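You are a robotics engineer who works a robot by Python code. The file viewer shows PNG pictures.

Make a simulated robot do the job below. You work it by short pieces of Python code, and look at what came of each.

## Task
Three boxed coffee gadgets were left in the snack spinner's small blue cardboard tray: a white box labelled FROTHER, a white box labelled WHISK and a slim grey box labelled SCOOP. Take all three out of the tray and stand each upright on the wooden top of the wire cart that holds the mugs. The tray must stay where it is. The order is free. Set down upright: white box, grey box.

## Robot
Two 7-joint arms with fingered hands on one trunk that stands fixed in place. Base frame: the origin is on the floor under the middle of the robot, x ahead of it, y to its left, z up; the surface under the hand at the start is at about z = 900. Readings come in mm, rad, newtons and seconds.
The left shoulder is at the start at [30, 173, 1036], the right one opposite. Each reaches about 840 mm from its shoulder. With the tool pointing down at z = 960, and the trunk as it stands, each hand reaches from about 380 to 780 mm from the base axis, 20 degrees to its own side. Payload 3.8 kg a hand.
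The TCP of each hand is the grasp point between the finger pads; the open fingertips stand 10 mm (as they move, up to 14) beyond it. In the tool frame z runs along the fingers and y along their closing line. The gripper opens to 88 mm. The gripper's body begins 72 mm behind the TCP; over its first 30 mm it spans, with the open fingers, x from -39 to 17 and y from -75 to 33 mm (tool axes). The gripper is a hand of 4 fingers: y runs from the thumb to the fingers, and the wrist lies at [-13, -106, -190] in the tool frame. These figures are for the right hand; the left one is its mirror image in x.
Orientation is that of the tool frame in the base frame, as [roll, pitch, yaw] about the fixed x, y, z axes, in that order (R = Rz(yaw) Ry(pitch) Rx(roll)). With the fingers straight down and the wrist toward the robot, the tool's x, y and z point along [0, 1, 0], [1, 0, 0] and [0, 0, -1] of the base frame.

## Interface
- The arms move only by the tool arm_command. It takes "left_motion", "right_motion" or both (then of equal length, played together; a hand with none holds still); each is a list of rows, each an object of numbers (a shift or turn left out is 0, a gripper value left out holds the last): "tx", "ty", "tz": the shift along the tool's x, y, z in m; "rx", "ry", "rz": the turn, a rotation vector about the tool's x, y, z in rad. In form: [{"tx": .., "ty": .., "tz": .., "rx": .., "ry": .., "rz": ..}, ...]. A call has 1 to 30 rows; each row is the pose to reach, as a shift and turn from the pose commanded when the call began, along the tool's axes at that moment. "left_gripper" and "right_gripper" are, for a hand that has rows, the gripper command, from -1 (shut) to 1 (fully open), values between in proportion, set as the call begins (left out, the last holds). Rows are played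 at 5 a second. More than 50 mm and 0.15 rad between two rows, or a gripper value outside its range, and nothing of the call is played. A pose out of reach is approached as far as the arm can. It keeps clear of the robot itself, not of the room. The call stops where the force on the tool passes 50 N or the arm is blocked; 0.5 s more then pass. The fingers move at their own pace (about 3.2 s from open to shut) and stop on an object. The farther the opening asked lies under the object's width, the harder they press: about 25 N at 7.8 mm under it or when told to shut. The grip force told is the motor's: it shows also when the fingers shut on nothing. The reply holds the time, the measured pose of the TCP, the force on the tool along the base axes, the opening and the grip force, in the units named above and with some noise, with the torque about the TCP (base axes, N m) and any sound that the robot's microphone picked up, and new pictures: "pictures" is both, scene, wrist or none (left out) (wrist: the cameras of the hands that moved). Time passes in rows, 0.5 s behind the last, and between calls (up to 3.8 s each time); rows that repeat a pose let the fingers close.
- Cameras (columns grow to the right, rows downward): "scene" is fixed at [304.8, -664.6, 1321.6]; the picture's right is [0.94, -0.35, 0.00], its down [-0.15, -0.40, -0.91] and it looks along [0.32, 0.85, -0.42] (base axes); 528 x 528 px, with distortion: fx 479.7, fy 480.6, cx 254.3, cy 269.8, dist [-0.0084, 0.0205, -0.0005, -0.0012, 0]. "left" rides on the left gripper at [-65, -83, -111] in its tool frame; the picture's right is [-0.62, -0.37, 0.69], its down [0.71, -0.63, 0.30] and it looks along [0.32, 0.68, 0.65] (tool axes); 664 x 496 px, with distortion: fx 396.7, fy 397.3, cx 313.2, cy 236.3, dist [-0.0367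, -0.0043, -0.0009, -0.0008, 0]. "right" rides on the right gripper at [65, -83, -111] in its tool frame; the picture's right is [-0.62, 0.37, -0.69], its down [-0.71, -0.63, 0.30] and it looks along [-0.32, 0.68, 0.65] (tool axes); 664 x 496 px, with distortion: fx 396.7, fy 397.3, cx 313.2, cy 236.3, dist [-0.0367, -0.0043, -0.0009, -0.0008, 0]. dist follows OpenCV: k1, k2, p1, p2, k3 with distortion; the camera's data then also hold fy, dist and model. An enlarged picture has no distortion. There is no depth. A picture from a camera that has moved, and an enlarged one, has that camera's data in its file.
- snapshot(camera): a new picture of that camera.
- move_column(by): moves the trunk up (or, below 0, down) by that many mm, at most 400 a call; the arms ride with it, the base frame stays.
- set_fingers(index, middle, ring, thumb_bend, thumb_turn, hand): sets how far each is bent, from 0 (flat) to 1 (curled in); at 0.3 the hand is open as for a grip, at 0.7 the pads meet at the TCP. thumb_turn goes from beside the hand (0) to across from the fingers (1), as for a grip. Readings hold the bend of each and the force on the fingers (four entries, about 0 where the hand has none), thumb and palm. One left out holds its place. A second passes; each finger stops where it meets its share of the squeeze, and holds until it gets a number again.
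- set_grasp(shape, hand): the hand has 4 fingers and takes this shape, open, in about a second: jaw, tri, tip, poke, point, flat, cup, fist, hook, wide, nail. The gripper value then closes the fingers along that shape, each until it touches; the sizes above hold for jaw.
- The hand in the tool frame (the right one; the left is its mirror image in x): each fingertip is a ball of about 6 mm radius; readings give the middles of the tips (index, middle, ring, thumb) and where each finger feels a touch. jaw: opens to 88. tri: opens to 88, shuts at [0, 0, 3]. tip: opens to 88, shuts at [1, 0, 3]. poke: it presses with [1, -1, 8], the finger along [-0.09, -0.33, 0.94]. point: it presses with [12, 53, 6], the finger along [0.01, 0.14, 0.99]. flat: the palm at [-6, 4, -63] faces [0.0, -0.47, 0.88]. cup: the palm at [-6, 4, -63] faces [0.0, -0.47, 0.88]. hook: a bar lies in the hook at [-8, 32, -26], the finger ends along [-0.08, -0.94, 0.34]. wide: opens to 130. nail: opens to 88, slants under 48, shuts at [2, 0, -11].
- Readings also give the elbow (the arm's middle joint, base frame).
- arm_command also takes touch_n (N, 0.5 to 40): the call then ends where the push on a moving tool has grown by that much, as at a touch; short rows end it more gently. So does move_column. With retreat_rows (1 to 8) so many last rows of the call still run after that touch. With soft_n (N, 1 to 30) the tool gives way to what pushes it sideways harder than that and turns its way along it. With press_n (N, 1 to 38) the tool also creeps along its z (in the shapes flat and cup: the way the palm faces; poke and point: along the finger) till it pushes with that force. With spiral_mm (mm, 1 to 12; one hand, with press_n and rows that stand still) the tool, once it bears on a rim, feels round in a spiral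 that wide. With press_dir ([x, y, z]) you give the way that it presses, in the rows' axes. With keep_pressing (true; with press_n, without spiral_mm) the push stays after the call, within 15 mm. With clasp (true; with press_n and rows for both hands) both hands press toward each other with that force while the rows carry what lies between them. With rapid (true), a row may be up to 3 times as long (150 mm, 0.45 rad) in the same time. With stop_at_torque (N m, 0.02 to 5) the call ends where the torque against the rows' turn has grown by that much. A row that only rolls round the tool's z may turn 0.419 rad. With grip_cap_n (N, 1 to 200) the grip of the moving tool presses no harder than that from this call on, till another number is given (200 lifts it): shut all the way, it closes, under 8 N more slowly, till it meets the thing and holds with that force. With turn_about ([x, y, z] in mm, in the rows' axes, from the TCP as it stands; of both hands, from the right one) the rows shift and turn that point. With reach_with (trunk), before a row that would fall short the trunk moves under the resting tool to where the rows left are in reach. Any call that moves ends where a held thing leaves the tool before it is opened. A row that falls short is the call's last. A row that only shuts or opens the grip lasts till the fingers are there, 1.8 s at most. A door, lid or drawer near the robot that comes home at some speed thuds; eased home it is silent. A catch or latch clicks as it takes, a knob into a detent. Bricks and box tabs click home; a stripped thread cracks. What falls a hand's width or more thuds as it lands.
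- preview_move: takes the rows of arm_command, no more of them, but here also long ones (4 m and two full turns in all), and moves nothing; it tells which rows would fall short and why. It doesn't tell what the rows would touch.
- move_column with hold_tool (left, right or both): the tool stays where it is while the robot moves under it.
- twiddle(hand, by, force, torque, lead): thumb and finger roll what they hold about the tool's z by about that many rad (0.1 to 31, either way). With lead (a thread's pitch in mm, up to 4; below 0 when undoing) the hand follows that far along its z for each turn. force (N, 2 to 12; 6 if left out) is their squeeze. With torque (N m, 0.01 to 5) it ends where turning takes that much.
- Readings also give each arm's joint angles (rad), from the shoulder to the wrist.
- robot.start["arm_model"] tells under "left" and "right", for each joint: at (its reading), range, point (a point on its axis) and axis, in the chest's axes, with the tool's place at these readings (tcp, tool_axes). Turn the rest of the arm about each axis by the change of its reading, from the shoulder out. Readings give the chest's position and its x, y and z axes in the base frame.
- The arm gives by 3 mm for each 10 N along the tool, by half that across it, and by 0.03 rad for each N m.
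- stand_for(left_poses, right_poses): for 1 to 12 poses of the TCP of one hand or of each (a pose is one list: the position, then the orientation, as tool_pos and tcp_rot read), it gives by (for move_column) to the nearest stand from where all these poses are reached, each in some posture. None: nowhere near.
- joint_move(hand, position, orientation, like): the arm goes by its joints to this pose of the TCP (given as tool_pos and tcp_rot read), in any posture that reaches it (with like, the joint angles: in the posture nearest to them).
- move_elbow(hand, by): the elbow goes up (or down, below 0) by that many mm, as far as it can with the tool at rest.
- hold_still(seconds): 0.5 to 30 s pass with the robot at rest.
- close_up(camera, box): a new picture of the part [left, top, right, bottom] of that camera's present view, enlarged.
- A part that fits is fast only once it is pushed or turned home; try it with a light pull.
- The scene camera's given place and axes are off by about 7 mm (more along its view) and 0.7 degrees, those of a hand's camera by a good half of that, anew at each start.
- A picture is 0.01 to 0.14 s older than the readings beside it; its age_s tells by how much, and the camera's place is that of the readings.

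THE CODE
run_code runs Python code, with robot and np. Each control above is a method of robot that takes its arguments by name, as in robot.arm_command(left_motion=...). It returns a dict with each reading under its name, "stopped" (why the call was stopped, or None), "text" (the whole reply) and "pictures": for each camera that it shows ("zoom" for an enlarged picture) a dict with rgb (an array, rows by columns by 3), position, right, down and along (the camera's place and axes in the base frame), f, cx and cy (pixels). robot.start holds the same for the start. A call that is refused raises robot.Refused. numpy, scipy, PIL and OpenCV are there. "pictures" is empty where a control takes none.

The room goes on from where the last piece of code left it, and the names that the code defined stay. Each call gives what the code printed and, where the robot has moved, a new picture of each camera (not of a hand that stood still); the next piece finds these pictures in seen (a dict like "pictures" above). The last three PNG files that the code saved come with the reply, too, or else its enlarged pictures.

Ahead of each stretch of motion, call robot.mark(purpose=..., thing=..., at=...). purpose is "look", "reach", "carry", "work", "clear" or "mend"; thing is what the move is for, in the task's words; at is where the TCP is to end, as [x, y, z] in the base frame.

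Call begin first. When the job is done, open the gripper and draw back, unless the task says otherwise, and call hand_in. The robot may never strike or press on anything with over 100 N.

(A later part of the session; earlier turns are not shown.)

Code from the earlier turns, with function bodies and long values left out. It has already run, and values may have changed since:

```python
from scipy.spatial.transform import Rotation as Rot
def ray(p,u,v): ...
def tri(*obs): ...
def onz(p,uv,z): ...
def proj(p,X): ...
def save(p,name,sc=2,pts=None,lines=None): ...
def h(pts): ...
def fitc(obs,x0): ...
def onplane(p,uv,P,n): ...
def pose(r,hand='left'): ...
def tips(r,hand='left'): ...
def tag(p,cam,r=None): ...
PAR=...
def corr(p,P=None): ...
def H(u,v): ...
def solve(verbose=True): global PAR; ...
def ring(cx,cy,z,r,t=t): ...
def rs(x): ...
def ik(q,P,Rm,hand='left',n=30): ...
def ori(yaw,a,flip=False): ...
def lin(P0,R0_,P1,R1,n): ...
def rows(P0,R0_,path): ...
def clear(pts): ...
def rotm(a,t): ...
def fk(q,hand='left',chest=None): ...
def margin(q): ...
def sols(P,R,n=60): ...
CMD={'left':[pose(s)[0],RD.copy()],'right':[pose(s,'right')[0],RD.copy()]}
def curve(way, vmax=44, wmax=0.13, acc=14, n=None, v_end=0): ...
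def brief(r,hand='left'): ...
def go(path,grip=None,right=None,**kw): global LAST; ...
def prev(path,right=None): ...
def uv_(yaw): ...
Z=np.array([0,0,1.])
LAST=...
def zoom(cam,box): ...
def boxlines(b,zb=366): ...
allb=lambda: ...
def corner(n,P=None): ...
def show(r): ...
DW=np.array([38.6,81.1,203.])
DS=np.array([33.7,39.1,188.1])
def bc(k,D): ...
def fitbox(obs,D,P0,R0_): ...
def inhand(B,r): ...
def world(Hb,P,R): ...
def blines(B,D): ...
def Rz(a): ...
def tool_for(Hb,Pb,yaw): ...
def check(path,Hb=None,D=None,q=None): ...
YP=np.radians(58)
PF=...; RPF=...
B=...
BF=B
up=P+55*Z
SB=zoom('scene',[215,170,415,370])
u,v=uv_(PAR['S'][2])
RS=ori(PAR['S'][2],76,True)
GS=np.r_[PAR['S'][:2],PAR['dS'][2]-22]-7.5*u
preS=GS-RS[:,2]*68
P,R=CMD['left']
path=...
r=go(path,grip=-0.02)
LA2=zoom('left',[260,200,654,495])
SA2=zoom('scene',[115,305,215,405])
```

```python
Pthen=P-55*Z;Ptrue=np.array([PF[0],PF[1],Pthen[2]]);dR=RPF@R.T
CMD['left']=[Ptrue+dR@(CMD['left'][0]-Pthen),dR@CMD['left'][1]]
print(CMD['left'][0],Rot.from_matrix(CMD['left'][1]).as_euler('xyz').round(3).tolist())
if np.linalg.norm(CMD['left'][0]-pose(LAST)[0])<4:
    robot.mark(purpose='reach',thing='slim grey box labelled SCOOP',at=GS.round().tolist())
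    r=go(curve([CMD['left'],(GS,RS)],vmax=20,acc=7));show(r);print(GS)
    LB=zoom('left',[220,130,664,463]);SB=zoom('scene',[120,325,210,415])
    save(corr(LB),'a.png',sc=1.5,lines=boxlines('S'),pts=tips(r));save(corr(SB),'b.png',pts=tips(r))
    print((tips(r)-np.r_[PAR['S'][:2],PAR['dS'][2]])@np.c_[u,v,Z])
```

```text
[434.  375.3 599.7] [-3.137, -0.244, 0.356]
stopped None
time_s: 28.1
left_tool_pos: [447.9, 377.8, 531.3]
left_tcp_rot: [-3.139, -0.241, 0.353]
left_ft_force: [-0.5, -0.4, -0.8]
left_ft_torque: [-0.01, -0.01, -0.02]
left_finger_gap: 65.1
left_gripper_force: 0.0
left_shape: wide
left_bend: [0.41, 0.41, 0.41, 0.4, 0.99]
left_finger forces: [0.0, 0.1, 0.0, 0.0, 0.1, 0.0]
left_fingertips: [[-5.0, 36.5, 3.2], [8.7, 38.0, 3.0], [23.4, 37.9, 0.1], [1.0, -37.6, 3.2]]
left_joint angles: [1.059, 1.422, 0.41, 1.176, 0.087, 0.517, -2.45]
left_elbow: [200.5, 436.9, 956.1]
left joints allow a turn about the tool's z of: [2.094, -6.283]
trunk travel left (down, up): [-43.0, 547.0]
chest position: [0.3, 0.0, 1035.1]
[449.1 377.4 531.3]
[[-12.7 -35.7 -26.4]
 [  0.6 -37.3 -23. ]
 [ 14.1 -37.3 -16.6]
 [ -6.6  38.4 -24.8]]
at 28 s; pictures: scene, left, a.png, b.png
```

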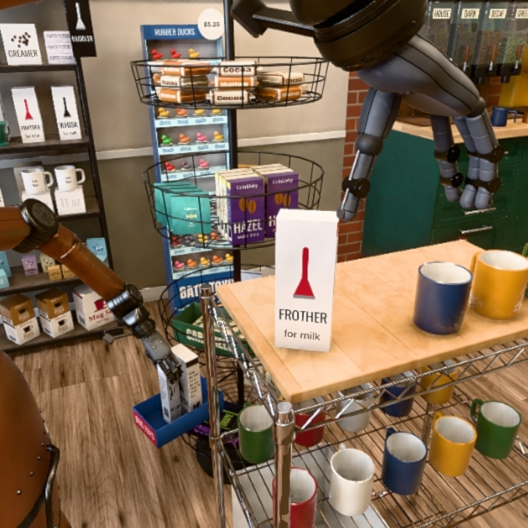

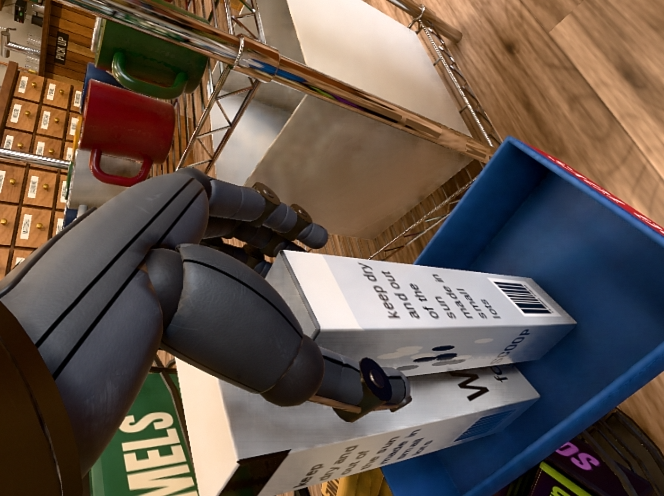

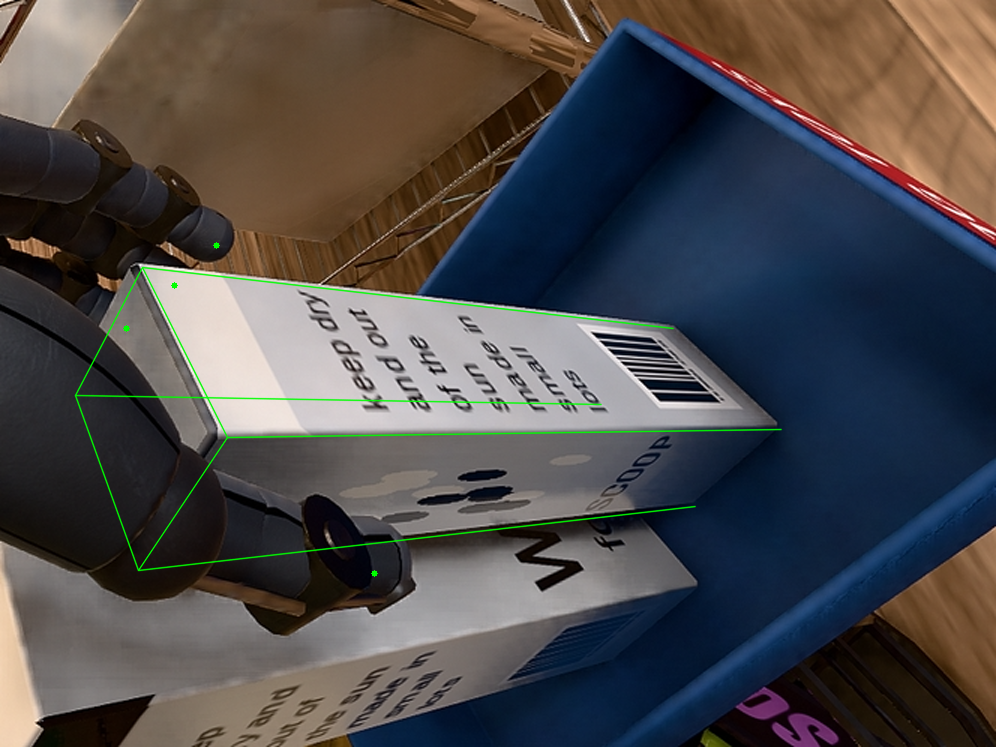

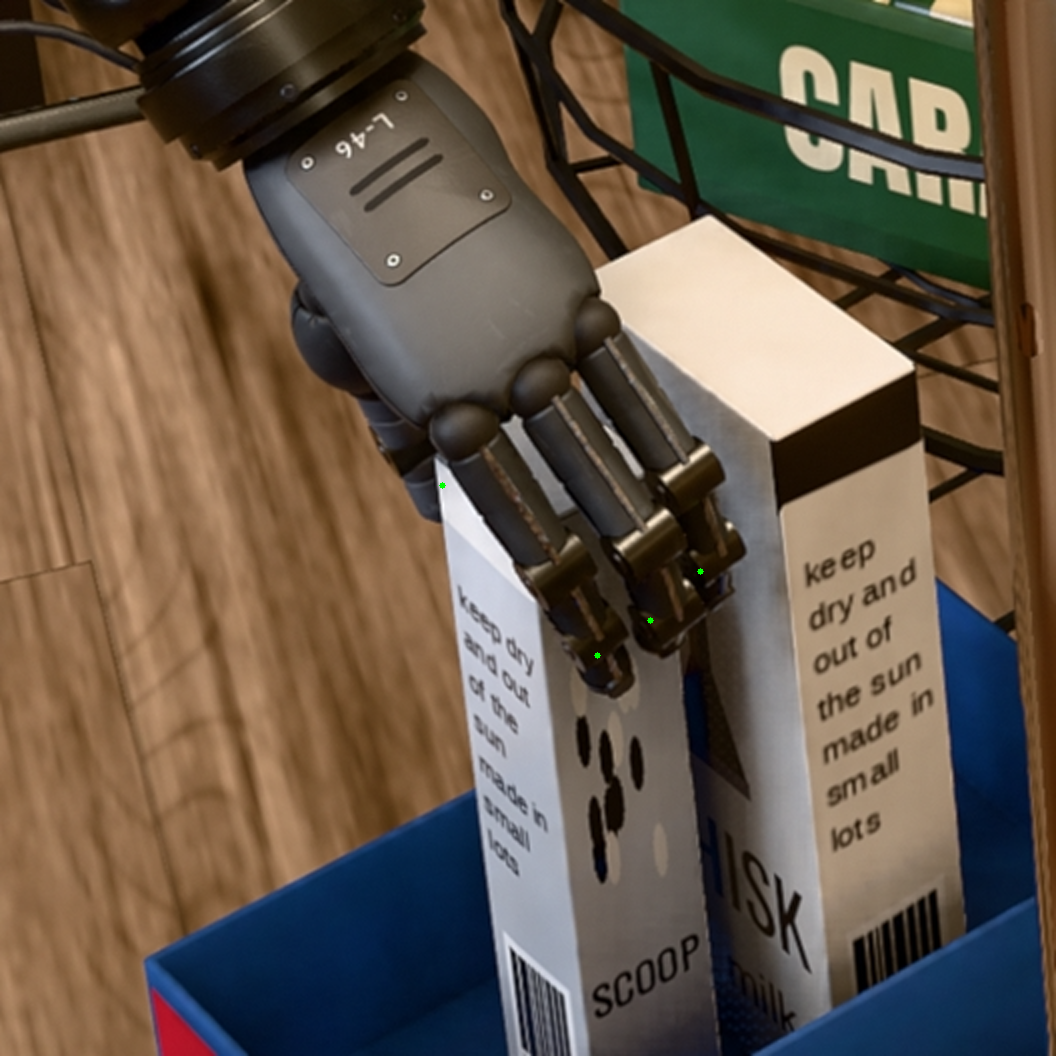

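```python
r=go([CMD['left']],grip=-0.55,grip_cap_n=10);show(r)
LB=zoom('left',[220,130,664,463]);SB=zoom('scene',[120,325,230,435])
save(corr(LB),'a.png',sc=2,lines=boxlines('S'),pts=tips(r));save(corr(SB),'b.png',pts=tips(r),lines=boxlines('S'))
```

```text
stopped None
time_s: 29.4
left_tool_pos: [447.8, 378.0, 531.2]
left_tcp_rot: [-3.139, -0.241, 0.353]
left_ft_force: [0.1, -0.1, -0.8]
left_mean force: [0.13, -0.07, 0.17]
left_ft_torque: [-0.01, -0.05, 0.02]
left_finger_gap: 34.7
left_gripper_force: 10.4
left_shape: wide
left_bend: [0.55, 0.55, 0.55, 0.53, 1.0]
left_finger forces: [5.6, 3.1, 0.9, 0.1, 9.6, 0.0]
left_fingertips: [[-5.2, 22.0, 3.1], [9.2, 21.7, 3.2], [23.0, 21.7, 1.0], [-0.4, -25.3, 2.1]]
left_touch: [[-4.7, 18.3, 2.3], [8.6, 17.4, 2.5], [22.9, 17.4, 1.4], [0.1, -21.2, 2.3]]
left_joint angles: [1.061, 1.422, 0.41, 1.176, 0.087, 0.517, -2.45]
left_elbow: [200.5, 436.9, 956.1]
left joints allow a turn about the tool's z of: [2.094, -6.283]
trunk travel left (down, up): [-43.0, 547.0]
chest position: [0.3, 0.1, 1035.1]
at 29 s; pictures: scene, left, a.png, b.png
```

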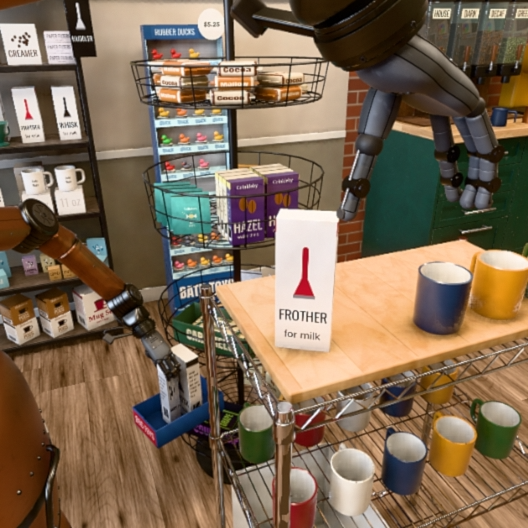

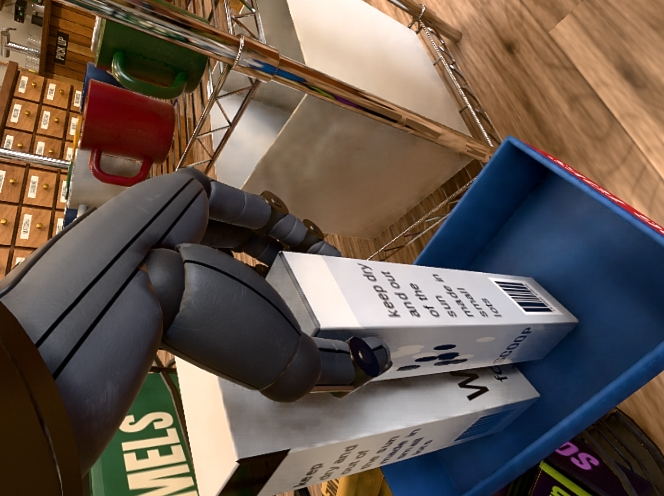

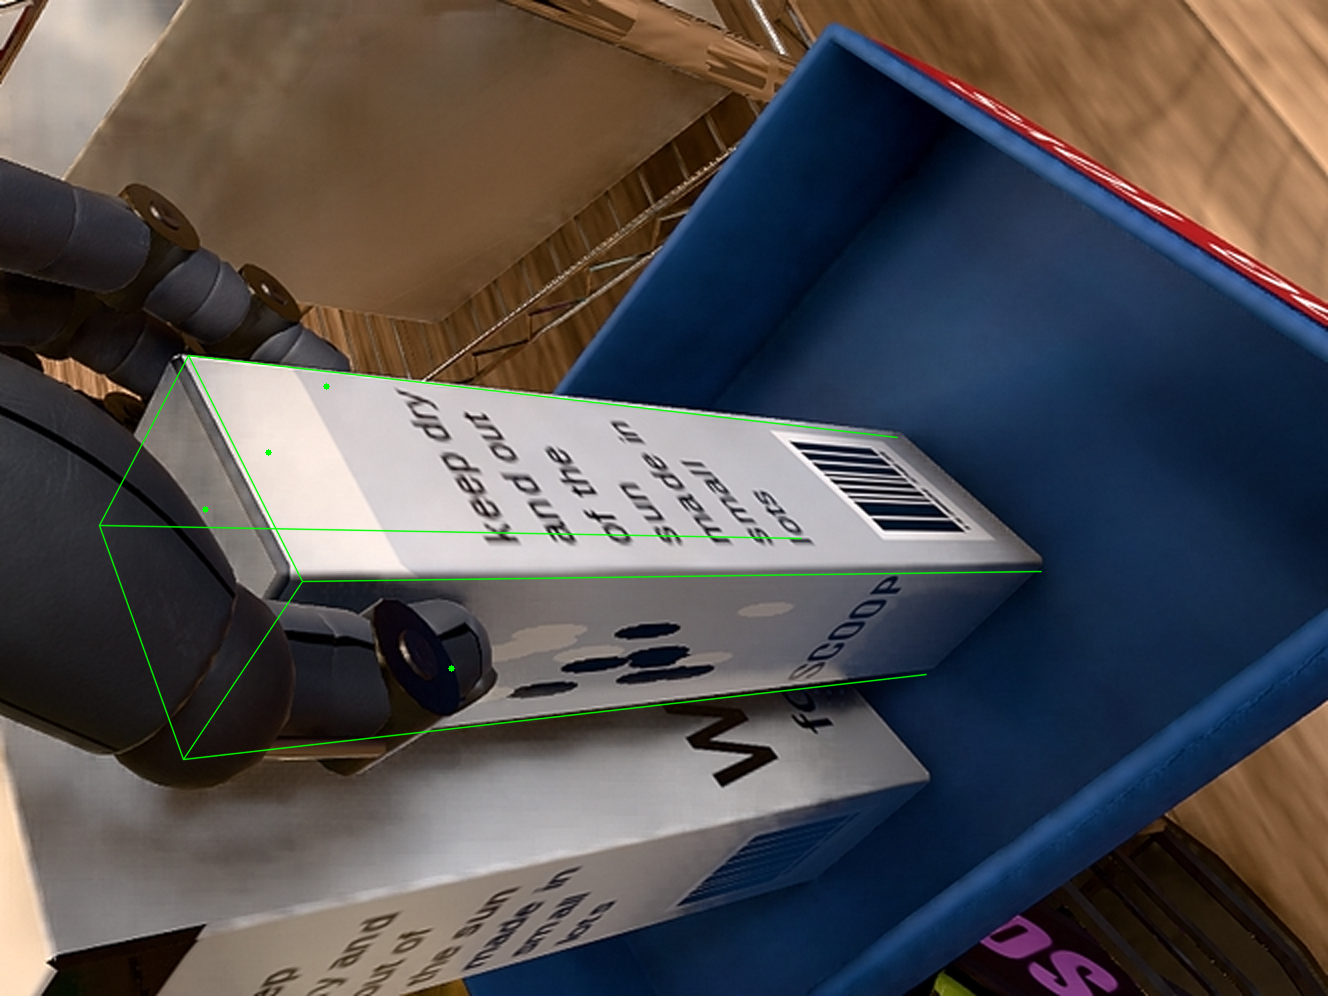

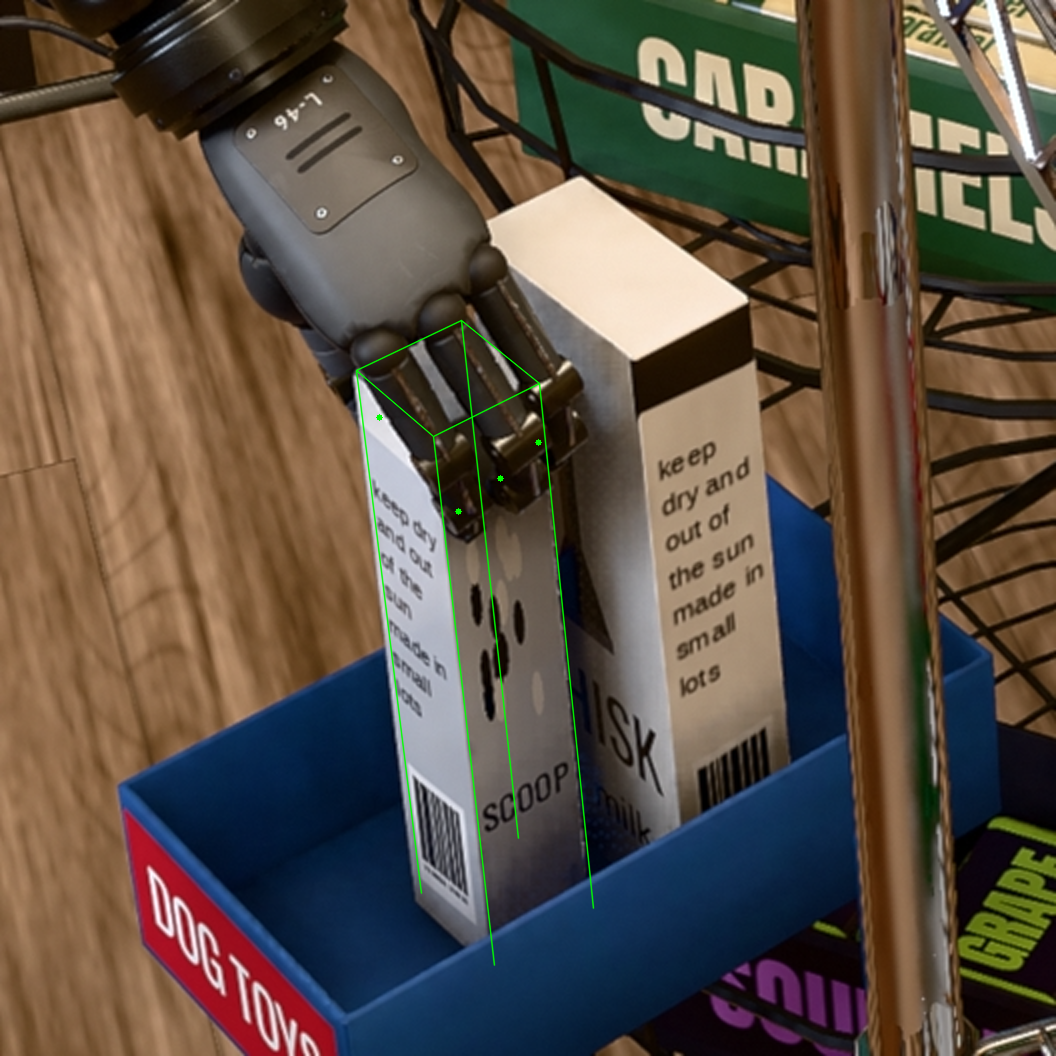

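```python
HS=inhand((np.r_[PAR['S'][:2]-[1,.5],365.2],Rz(.358)),LAST)
PS,RPS=tool_for(HS,[603,-28,901],YP)
P,R=CMD['left']
path=curve([CMD['left'],(P+260*Z-45*u,RS),(np.array([410,285,1120.]),ori(.65,76,True)),(np.array([545,70,1118.]),RPS),(PS+22*Z,RPS)],acc=11)
print(len(path));check(path,HS,DS);prev(path)
```

```text
25
[448.  377.  537.8] spinner 30 cart 169 zmin 372 [1.07, 1.4, 0.42, 1.2, 0.09, 0.51, -2.45] (83, 271) 0
[445.3 375.9 555.1] spinner 33 cart 169 zmin 389 [1.07, 1.35, 0.42, 1.28, 0.09, 0.49, -2.44] (86, 270) 0
[440.9 374.  583.2] spinner 37 cart 168 zmin 417 [1.09, 1.26, 0.43, 1.39, 0.1, 0.46, -2.42] (91, 270) 0
[435.3 371.  622.1] spinner 44 cart 167 zmin 456 [1.1, 1.14, 0.44, 1.53, 0.12, 0.44, -2.39] (97, 268) 0
[429.4 367.2 665.3] spinner 51 cart 166 zmin 499 [1.11, 1.01, 0.46, 1.65, 0.14, 0.43, -2.36] (104, 267) 0
[424.1 362.9 708.6] spinner 57 cart 164 zmin 543 [1.12, 0.88, 0.48, 1.75, 0.16, 0.44, -2.33] (111, 265) 0
[419.4 358.  751.9] spinner 63 cart 161 zmin 586 [1.12, 0.76, 0.51, 1.84, 0.19, 0.46, -2.29] (117, 262) 0
[415.3 352.3 795.1] spinner 69 cart 158 zmin 629 [1.13, 0.64, 0.54, 1.9, 0.22, 0.5, -2.26] (123, 258) 0
[412.1 345.9 838.4] spinner 77 cart 153 zmin 672 [1.14, 0.51, 0.58, 1.96, 0.27, 0.53, -2.2] (130, 256) 0
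[409.8 338.6 881.5] spinner 85 cart 147 zmin 715 [1.15, 0.39, 0.62, 2.0, 0.32, 0.56, -2.15] (138, 261) 0
[408.5 330.2 924.5] spinner 92 cart 140 zmin 758 [1.15, 0.26, 0.65, 2.02, 0.38, 0.62, -2.08] (144, 271) 0
[408.6 320.5 967.2] spinner 99 cart 141 zmin 801 [1.14, 0.14, 0.67, 2.02, 0.42, 0.68, -2.0] (151, 285) 0
[ 411.1  307.5 1008.9] spinner 105 cart 151 zmin 843 [1.11, 0.04, 0.69, 2.0, 0.43, 0.74, -1.89] (157, 302) 0
[ 417.1  289.3 1048.3] spinner 112 cart 142 zmin 882 [1.08, -0.03, 0.72, 1.96, 0.42, 0.78, -1.74] (164, 318) 0
[ 428.1  264.3 1082.4] spinner 121 cart 116 zmin 916 [1.04, -0.07, 0.78, 1.91, 0.35, 0.79, -1.53] (172, 331) 0
[ 444.9  232.2 1106.6] spinner 132 cart 88 zmin 941 [1.01, -0.06, 0.9, 1.87, 0.2, 0.75, -1.23] (184, 335) 0
[ 466.2  195.8 1117.9] spinner 146 cart 63 zmin 952 [0.96, 0.04, 1.05, 1.82, -0.12, 0.71, -0.81] (199, 331) 0
[ 489.3  158.6 1118.6] spinner 163 cart 52 zmin 953 [0.78, 0.2, 1.09, 1.77, -0.53, 0.74, -0.35] (216, 323) 0
[ 512.   121.2 1116.5] spinner 185 cart 50 zmin 951 [0.51, 0.31, 0.97, 1.7, -0.79, 0.8, -0.04] (238, 318) 0
[ 534.1   83.6 1112.7] spinner 210 cart 46 zmin 947 [0.29, 0.42, 0.87, 1.61, -0.96, 0.88, 0.19] (264, 313) 0
[ 555.6   45.8 1107. ] spinner 235 cart 40 zmin 941 [0.15, 0.54, 0.82, 1.51, -1.06, 0.93, 0.26] (290, 307) 0
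[ 574.3   11.8 1100.3] spinner 260 cart 33 zmin 934 [0.04, 0.64, 0.78, 1.39, -1.12, 0.98, 0.3] (304, 301) 0
[ 587.4  -12.8 1094.5] spinner 279 cart 28 zmin 929 [-0.03, 0.72, 0.76, 1.3, -1.15, 1.0, 0.31] (310, 295) 0
[ 595.3  -28.  1090.6] spinner 291 cart 24 zmin 925 [-0.08, 0.77, 0.75, 1.24, -1.17, 1.02, 0.31] (314, 291) 0
[ 598.2  -33.7 1089. ] spinner 296 cart 22 zmin 923 [-0.09, 0.79, 0.74, 1.22, -1.17, 1.02, 0.31] (316, 289) 0
every row is in reach
left fingertips at the last pose, as now bent (base frame): [[614.0, -50.0, 1083.0], [621.0, -38.0, 1087.0], [628.0, -27.0, 1092.0], [577.0, -21.0, 1086.0]]
at 29 s; pictures: scene
```

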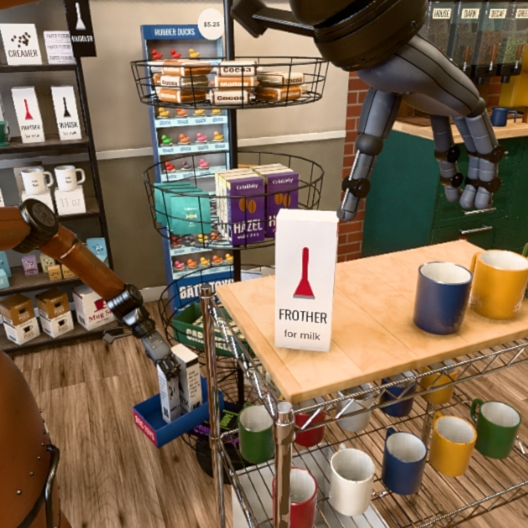

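```python
PS,RPS=tool_for(HS,[589,-24,901],YP)
path=curve([CMD['left'],(P+260*Z-45*u,RS),(np.array([410,285,1120.]),ori(.65,76,True)),(np.array([538,70,1118.]),RPS),(PS+22*Z,RPS)],acc=11)
robot.mark(purpose='carry',thing='slim grey box labelled SCOOP',at=PS.round().tolist())
r=go(path);show(r)
LB=zoom('left',[220,130,664,463]);SB=zoom('scene',[195,170,365,340])
Bw=world(HS,*pose(r));print(Bw[0])
save(corr(LB),'a.png',sc=2,lines=blines(Bw,DS));save(corr(SB),'b.png',lines=blines(Bw,DS))
```

```text
stopped None
time_s: 34.9
left_tool_pos: [584.2, -29.7, 1088.7]
left_tcp_rot: [-3.141, -0.238, 1.008]
left_ft_force: [0.4, 0.3, -1.2]
left_ft_torque: [0.02, 0.01, 0.0]
left_finger_gap: 32.8
left_gripper_force: 10.1
left_shape: wide
left_bend: [0.56, 0.56, 0.56, 0.55, 1.0]
left_finger forces: [5.6, 3.3, 1.1, 0.1, 9.8, 0.1]
left_fingertips: [[-5.0, 20.7, 3.7], [8.7, 21.1, 3.4], [23.1, 22.0, -0.5], [0.1, -26.0, 3.2]]
left_touch: [[-4.7, 18.0, 2.3], [9.1, 17.2, 3.4], [23.2, 16.6, 0.0], [0.1, -21.8, 2.7]]
left_joint angles: [-0.096, 0.73, 0.703, 1.304, -1.141, 0.983, 0.346]
left_elbow: [262.5, 206.3, 1259.5]
left joints allow a turn about the tool's z of: [1.047, -1.745]
trunk travel left (down, up): [-43.0, 547.0]
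chest position: [0.3, -0.1, 1035.2]
[589.  -24.6 922.7]
at 35 s; pictures: scene, left, a.png, b.png
```

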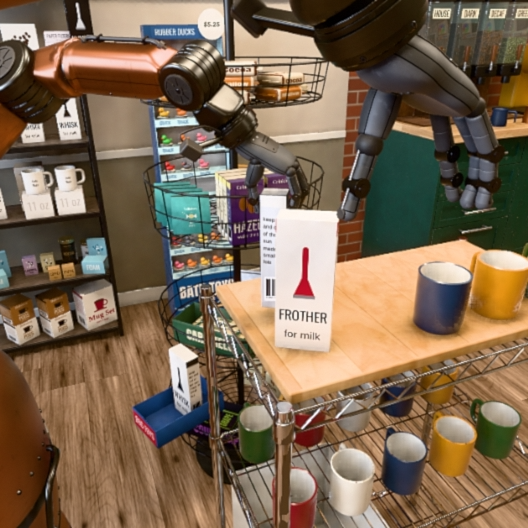

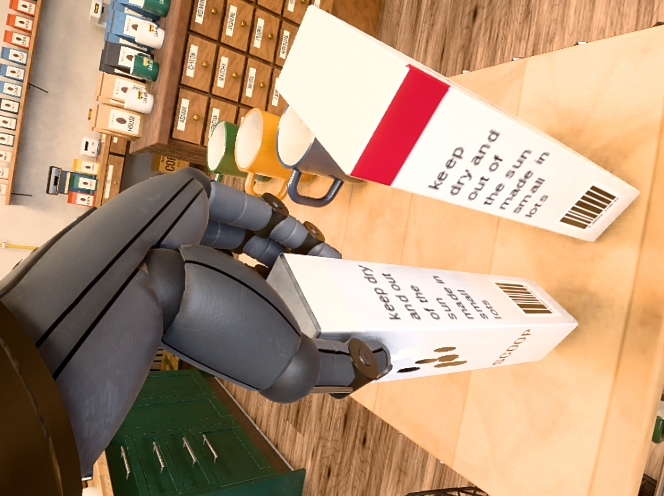

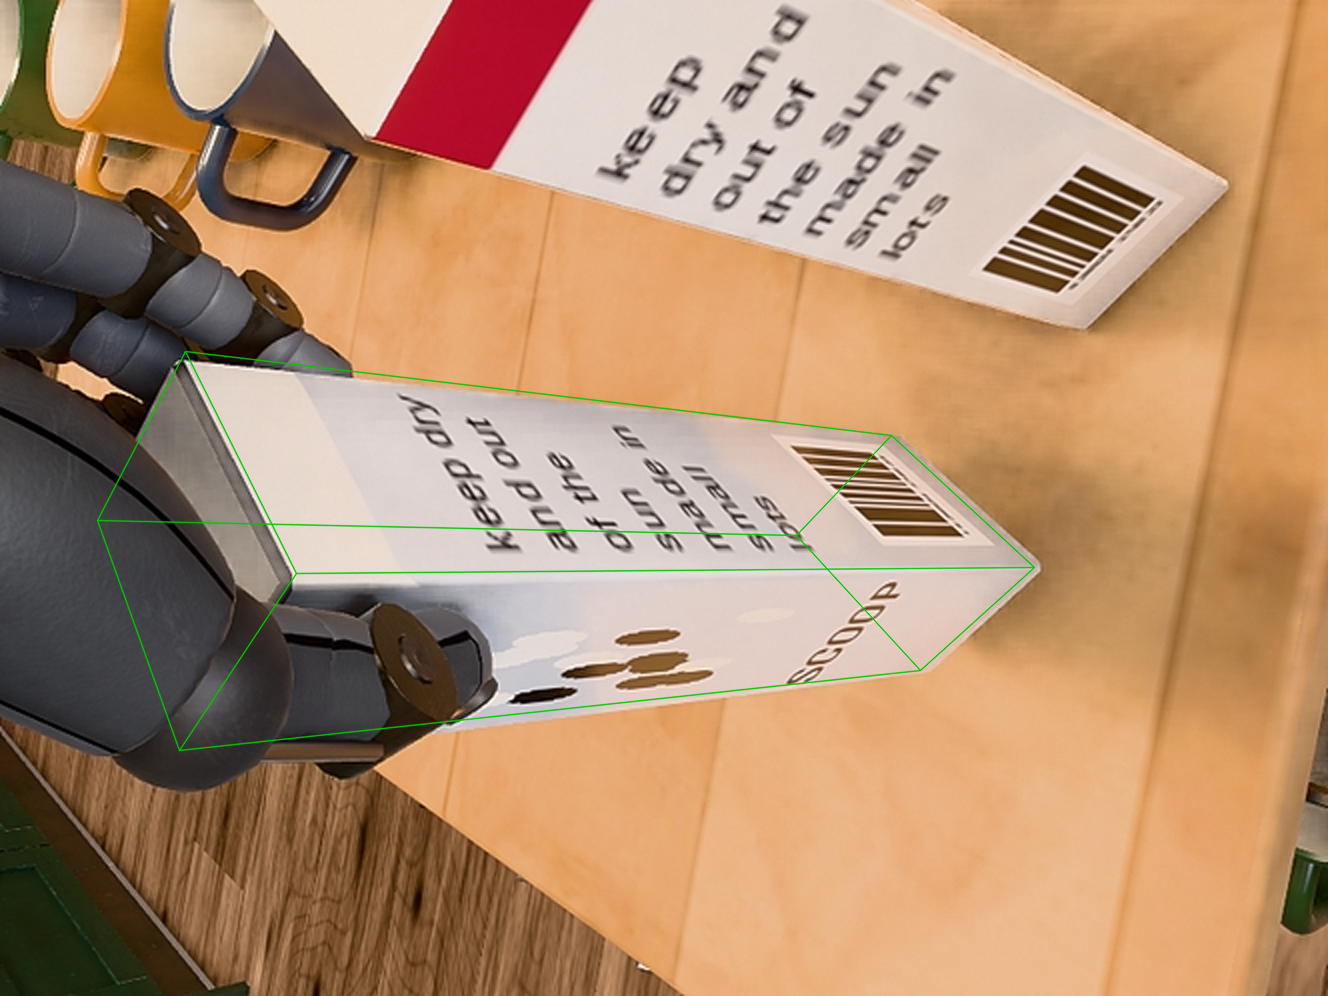

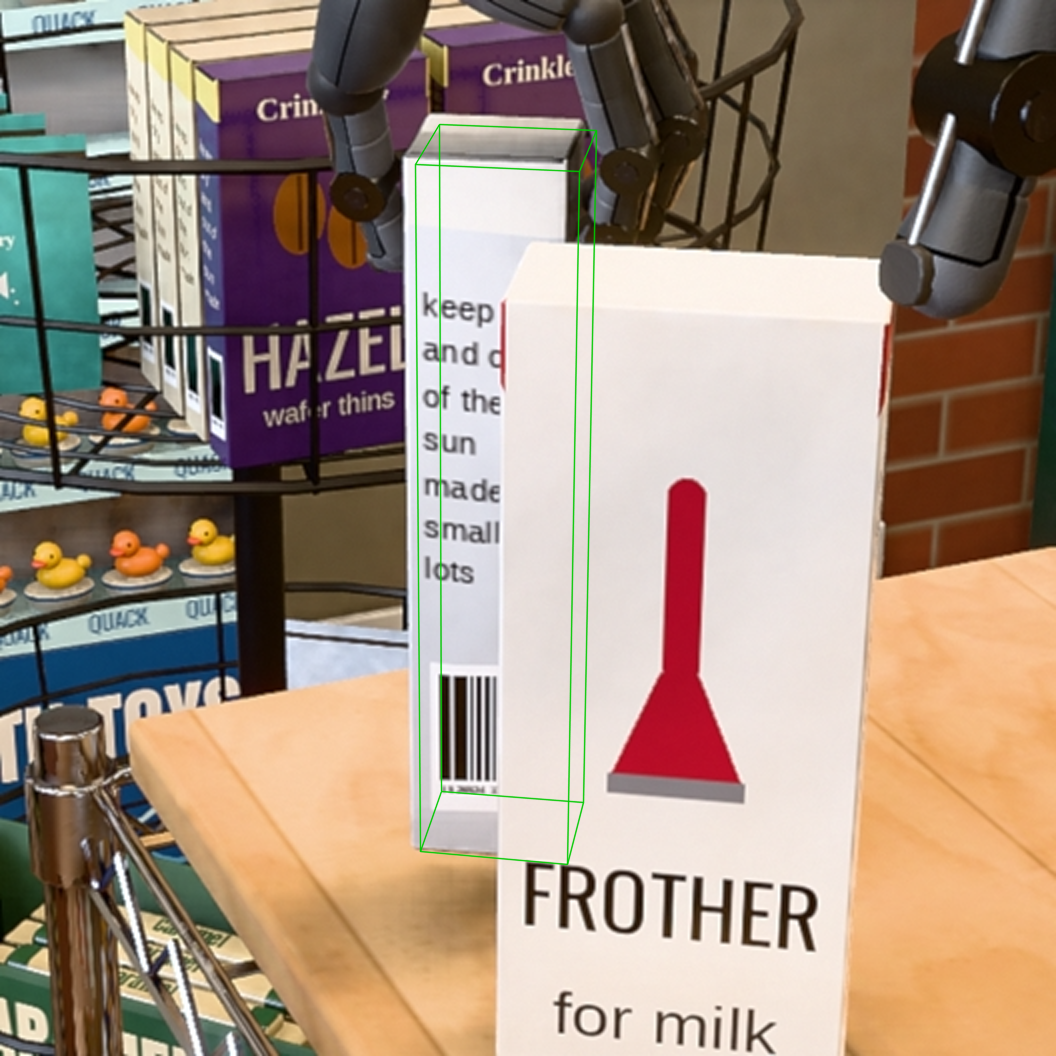

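```python
def setdown(Pt,Rt):
    path=lin(*CMD['left'],Pt+5*Z,Rt,4)+lin(Pt+5*Z,Rt,Pt-7*Z,Rt,6)
    r=go(path,touch_n=2.5)
    if r['stopped']: CMD['left']=[np.array([Pt[0],Pt[1],r['left_tool_pos'][2]]),Rt]
    return r
r=setdown(PS,RPS);show(r);print(PS)
LB=zoom('left',[220,130,664,463]);SB=zoom('scene',[195,170,365,340])
Bw=world(HS,*pose(r));print(Bw[0])
SD=zoom('scene',[125,310,255,440])
save(corr(LB),'a.png',sc=1.5,lines=blines(Bw,DS));save(corr(SB),'b.png',lines=blines(Bw,DS));save(corr(SD),'c.png',lines=boxlines('W')+boxlines('T',361))
```

```text
stopped stopped in row 9 (left hand): the force on the tool changed by as much as was asked; the commanded pose now lies on the row's line, as far along as the tool got
time_s: 37.2
left_tool_pos: [583.7, -30.3, 1067.0]
left_tcp_rot: [-3.141, -0.239, 1.008]
left_ft_force: [-0.6, -0.9, -0.7]
left_ft_torque: [0.01, 0.0, -0.02]
left_finger_gap: 32.5
left_gripper_force: 9.9
left_shape: wide
left_bend: [0.56, 0.57, 0.56, 0.53, 1.0]
left_finger forces: [5.5, 3.8, 0.5, 0.0, 9.7, 0.0]
left_fingertips: [[-5.0, 20.7, 3.7], [10.2, 20.6, 2.6], [23.1, 22.0, -0.5], [0.1, -26.0, 3.2]]
left_touch: [[-4.6, 17.7, 2.8], [8.5, 16.9, 2.7], [22.6, 17.2, -0.1], [0.0, -21.8, 3.7]]
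left_joint angles: [-0.086, 0.733, 0.675, 1.36, -1.168, 0.927, 0.389]
left_elbow: [263.4, 209.0, 1259.9]
left joints allow a turn about the tool's z of: [1.047, -1.745]
trunk travel left (down, up): [-43.0, 547.0]
chest position: [0.2, -0.1, 1035.2]
stopped in row 9 (left hand): the force on the tool changed by as much as was asked; the commanded pose now lies on the row's line, as far along as the tool got
[ 584.2  -29.7 1067. ]
[588.6 -25.1 901. ]
at 37 s; pictures: scene, left, a.png, b.png, c.png
```

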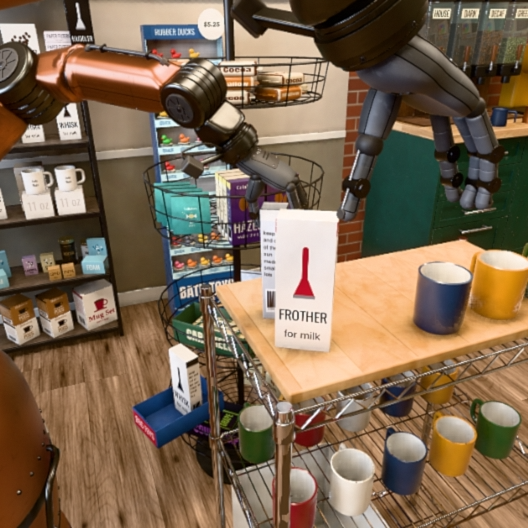

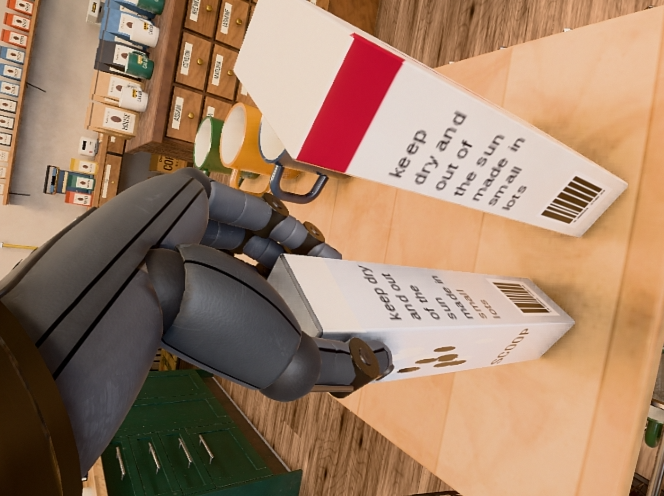

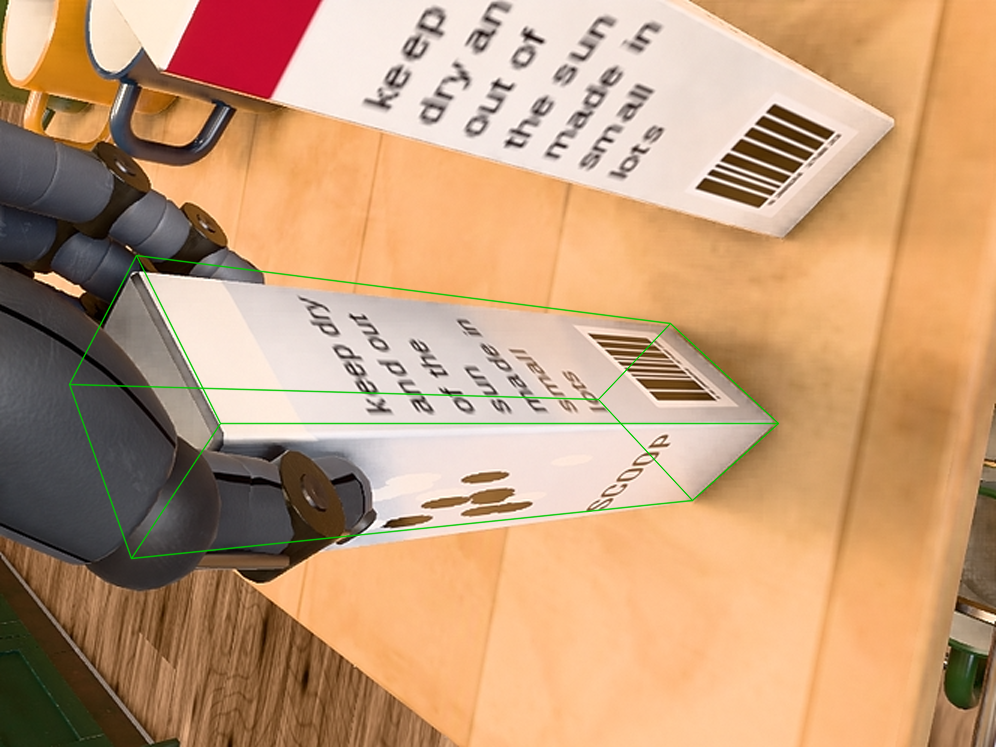

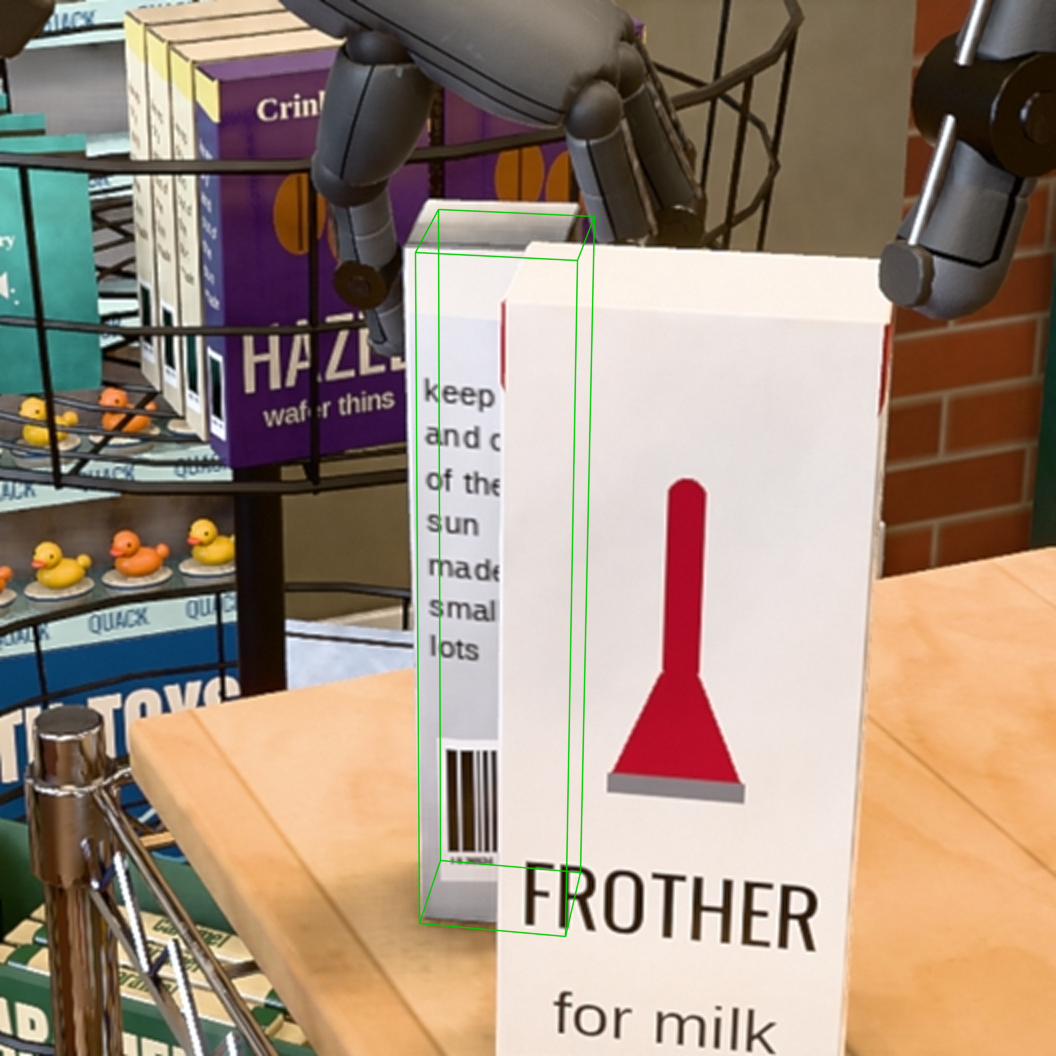

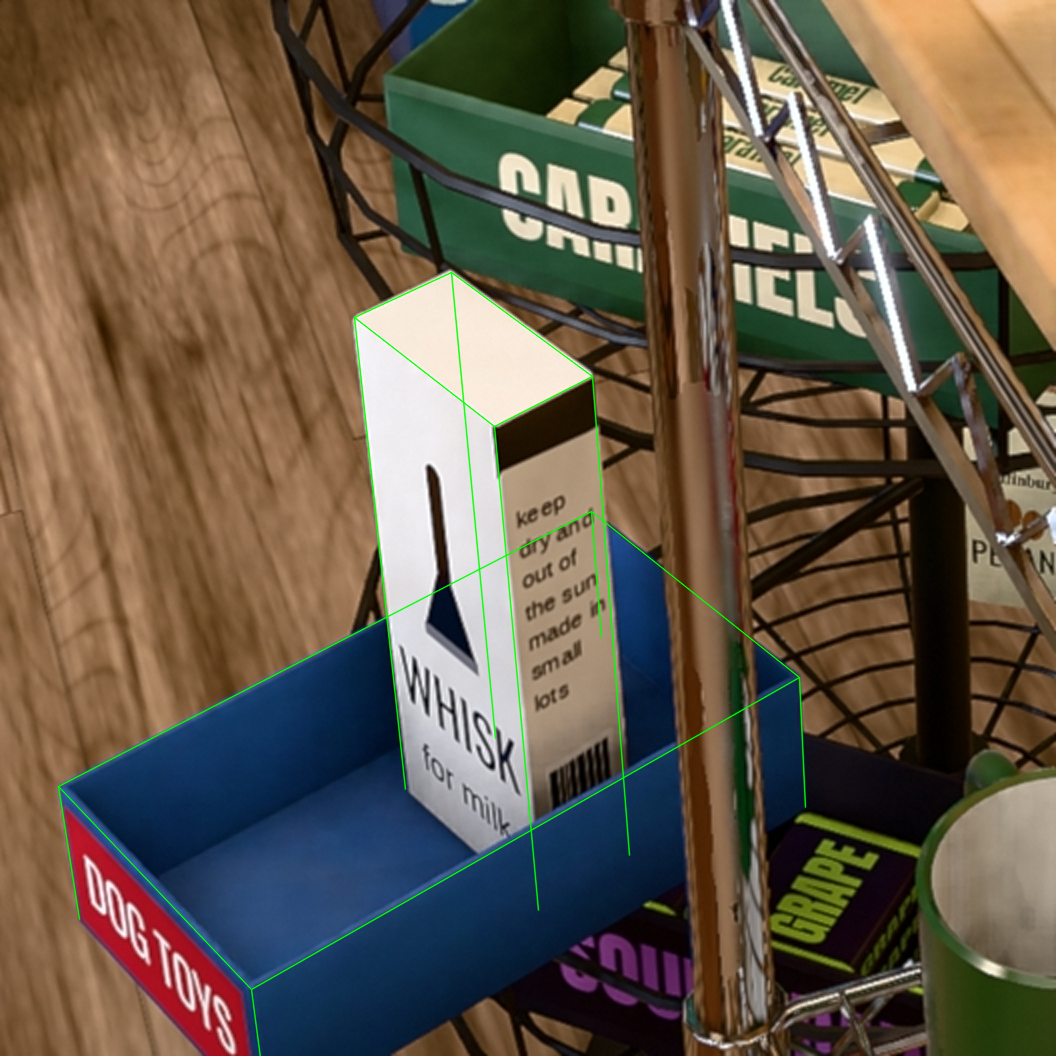

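```python
BS=Bw
P,R=CMD['left'];up=P+58*Z
robot.mark(purpose='clear',thing='slim grey box labelled SCOOP',at=up.round().tolist())
r=go([CMD['left']],grip=0.05);print(r['stopped'],r['left_finger_gap'],r['left_finger forces'],r['left_fingertips'])
if r['left_finger_gap']>60 and max(r['left_finger forces'])<.6:
    r=go(curve([CMD['left'],(up,R)],vmax=24,acc=12));show(r)
SB=zoom('scene',[195,170,365,340]);save(corr(SB),'b.png',lines=blines(BS,DS))
```

```text
None 69.6 [0.0, 0.0, 0.1, 0.0, 0.0, 0.1] [[-4.7, 40.1, 3.4], [9.8, 40.2, 3.2], [22.9, 39.8, 0.3], [-0.1, -40.5, 3.0]]
stopped None
time_s: 39.8
left_tool_pos: [583.3, -31.0, 1123.9]
left_tcp_rot: [-3.141, -0.238, 1.008]
left_ft_force: [-0.6, 0.2, -0.2]
left_ft_torque: [0.03, 0.02, -0.01]
left_finger_gap: 69.7
left_gripper_force: 0.1
left_shape: wide
left_bend: [0.39, 0.39, 0.39, 0.38, 0.98]
left_finger forces: [0.0, 0.0, 0.0, 0.0, 0.1, 0.1]
left_fingertips: [[-4.7, 40.1, 3.4], [9.8, 40.2, 3.2], [22.9, 39.8, 0.3], [-0.1, -40.5, 3.0]]
left_joint angles: [-0.14, 0.721, 0.707, 1.197, -1.086, 1.061, 0.267]
left_elbow: [258.6, 200.1, 1269.5]
left joints allow a turn about the tool's z of: [0.873, -1.571]
trunk travel left (down, up): [-43.0, 547.0]
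chest position: [0.4, -0.1, 1035.2]
at 40 s; pictures: scene, left, b.png
```

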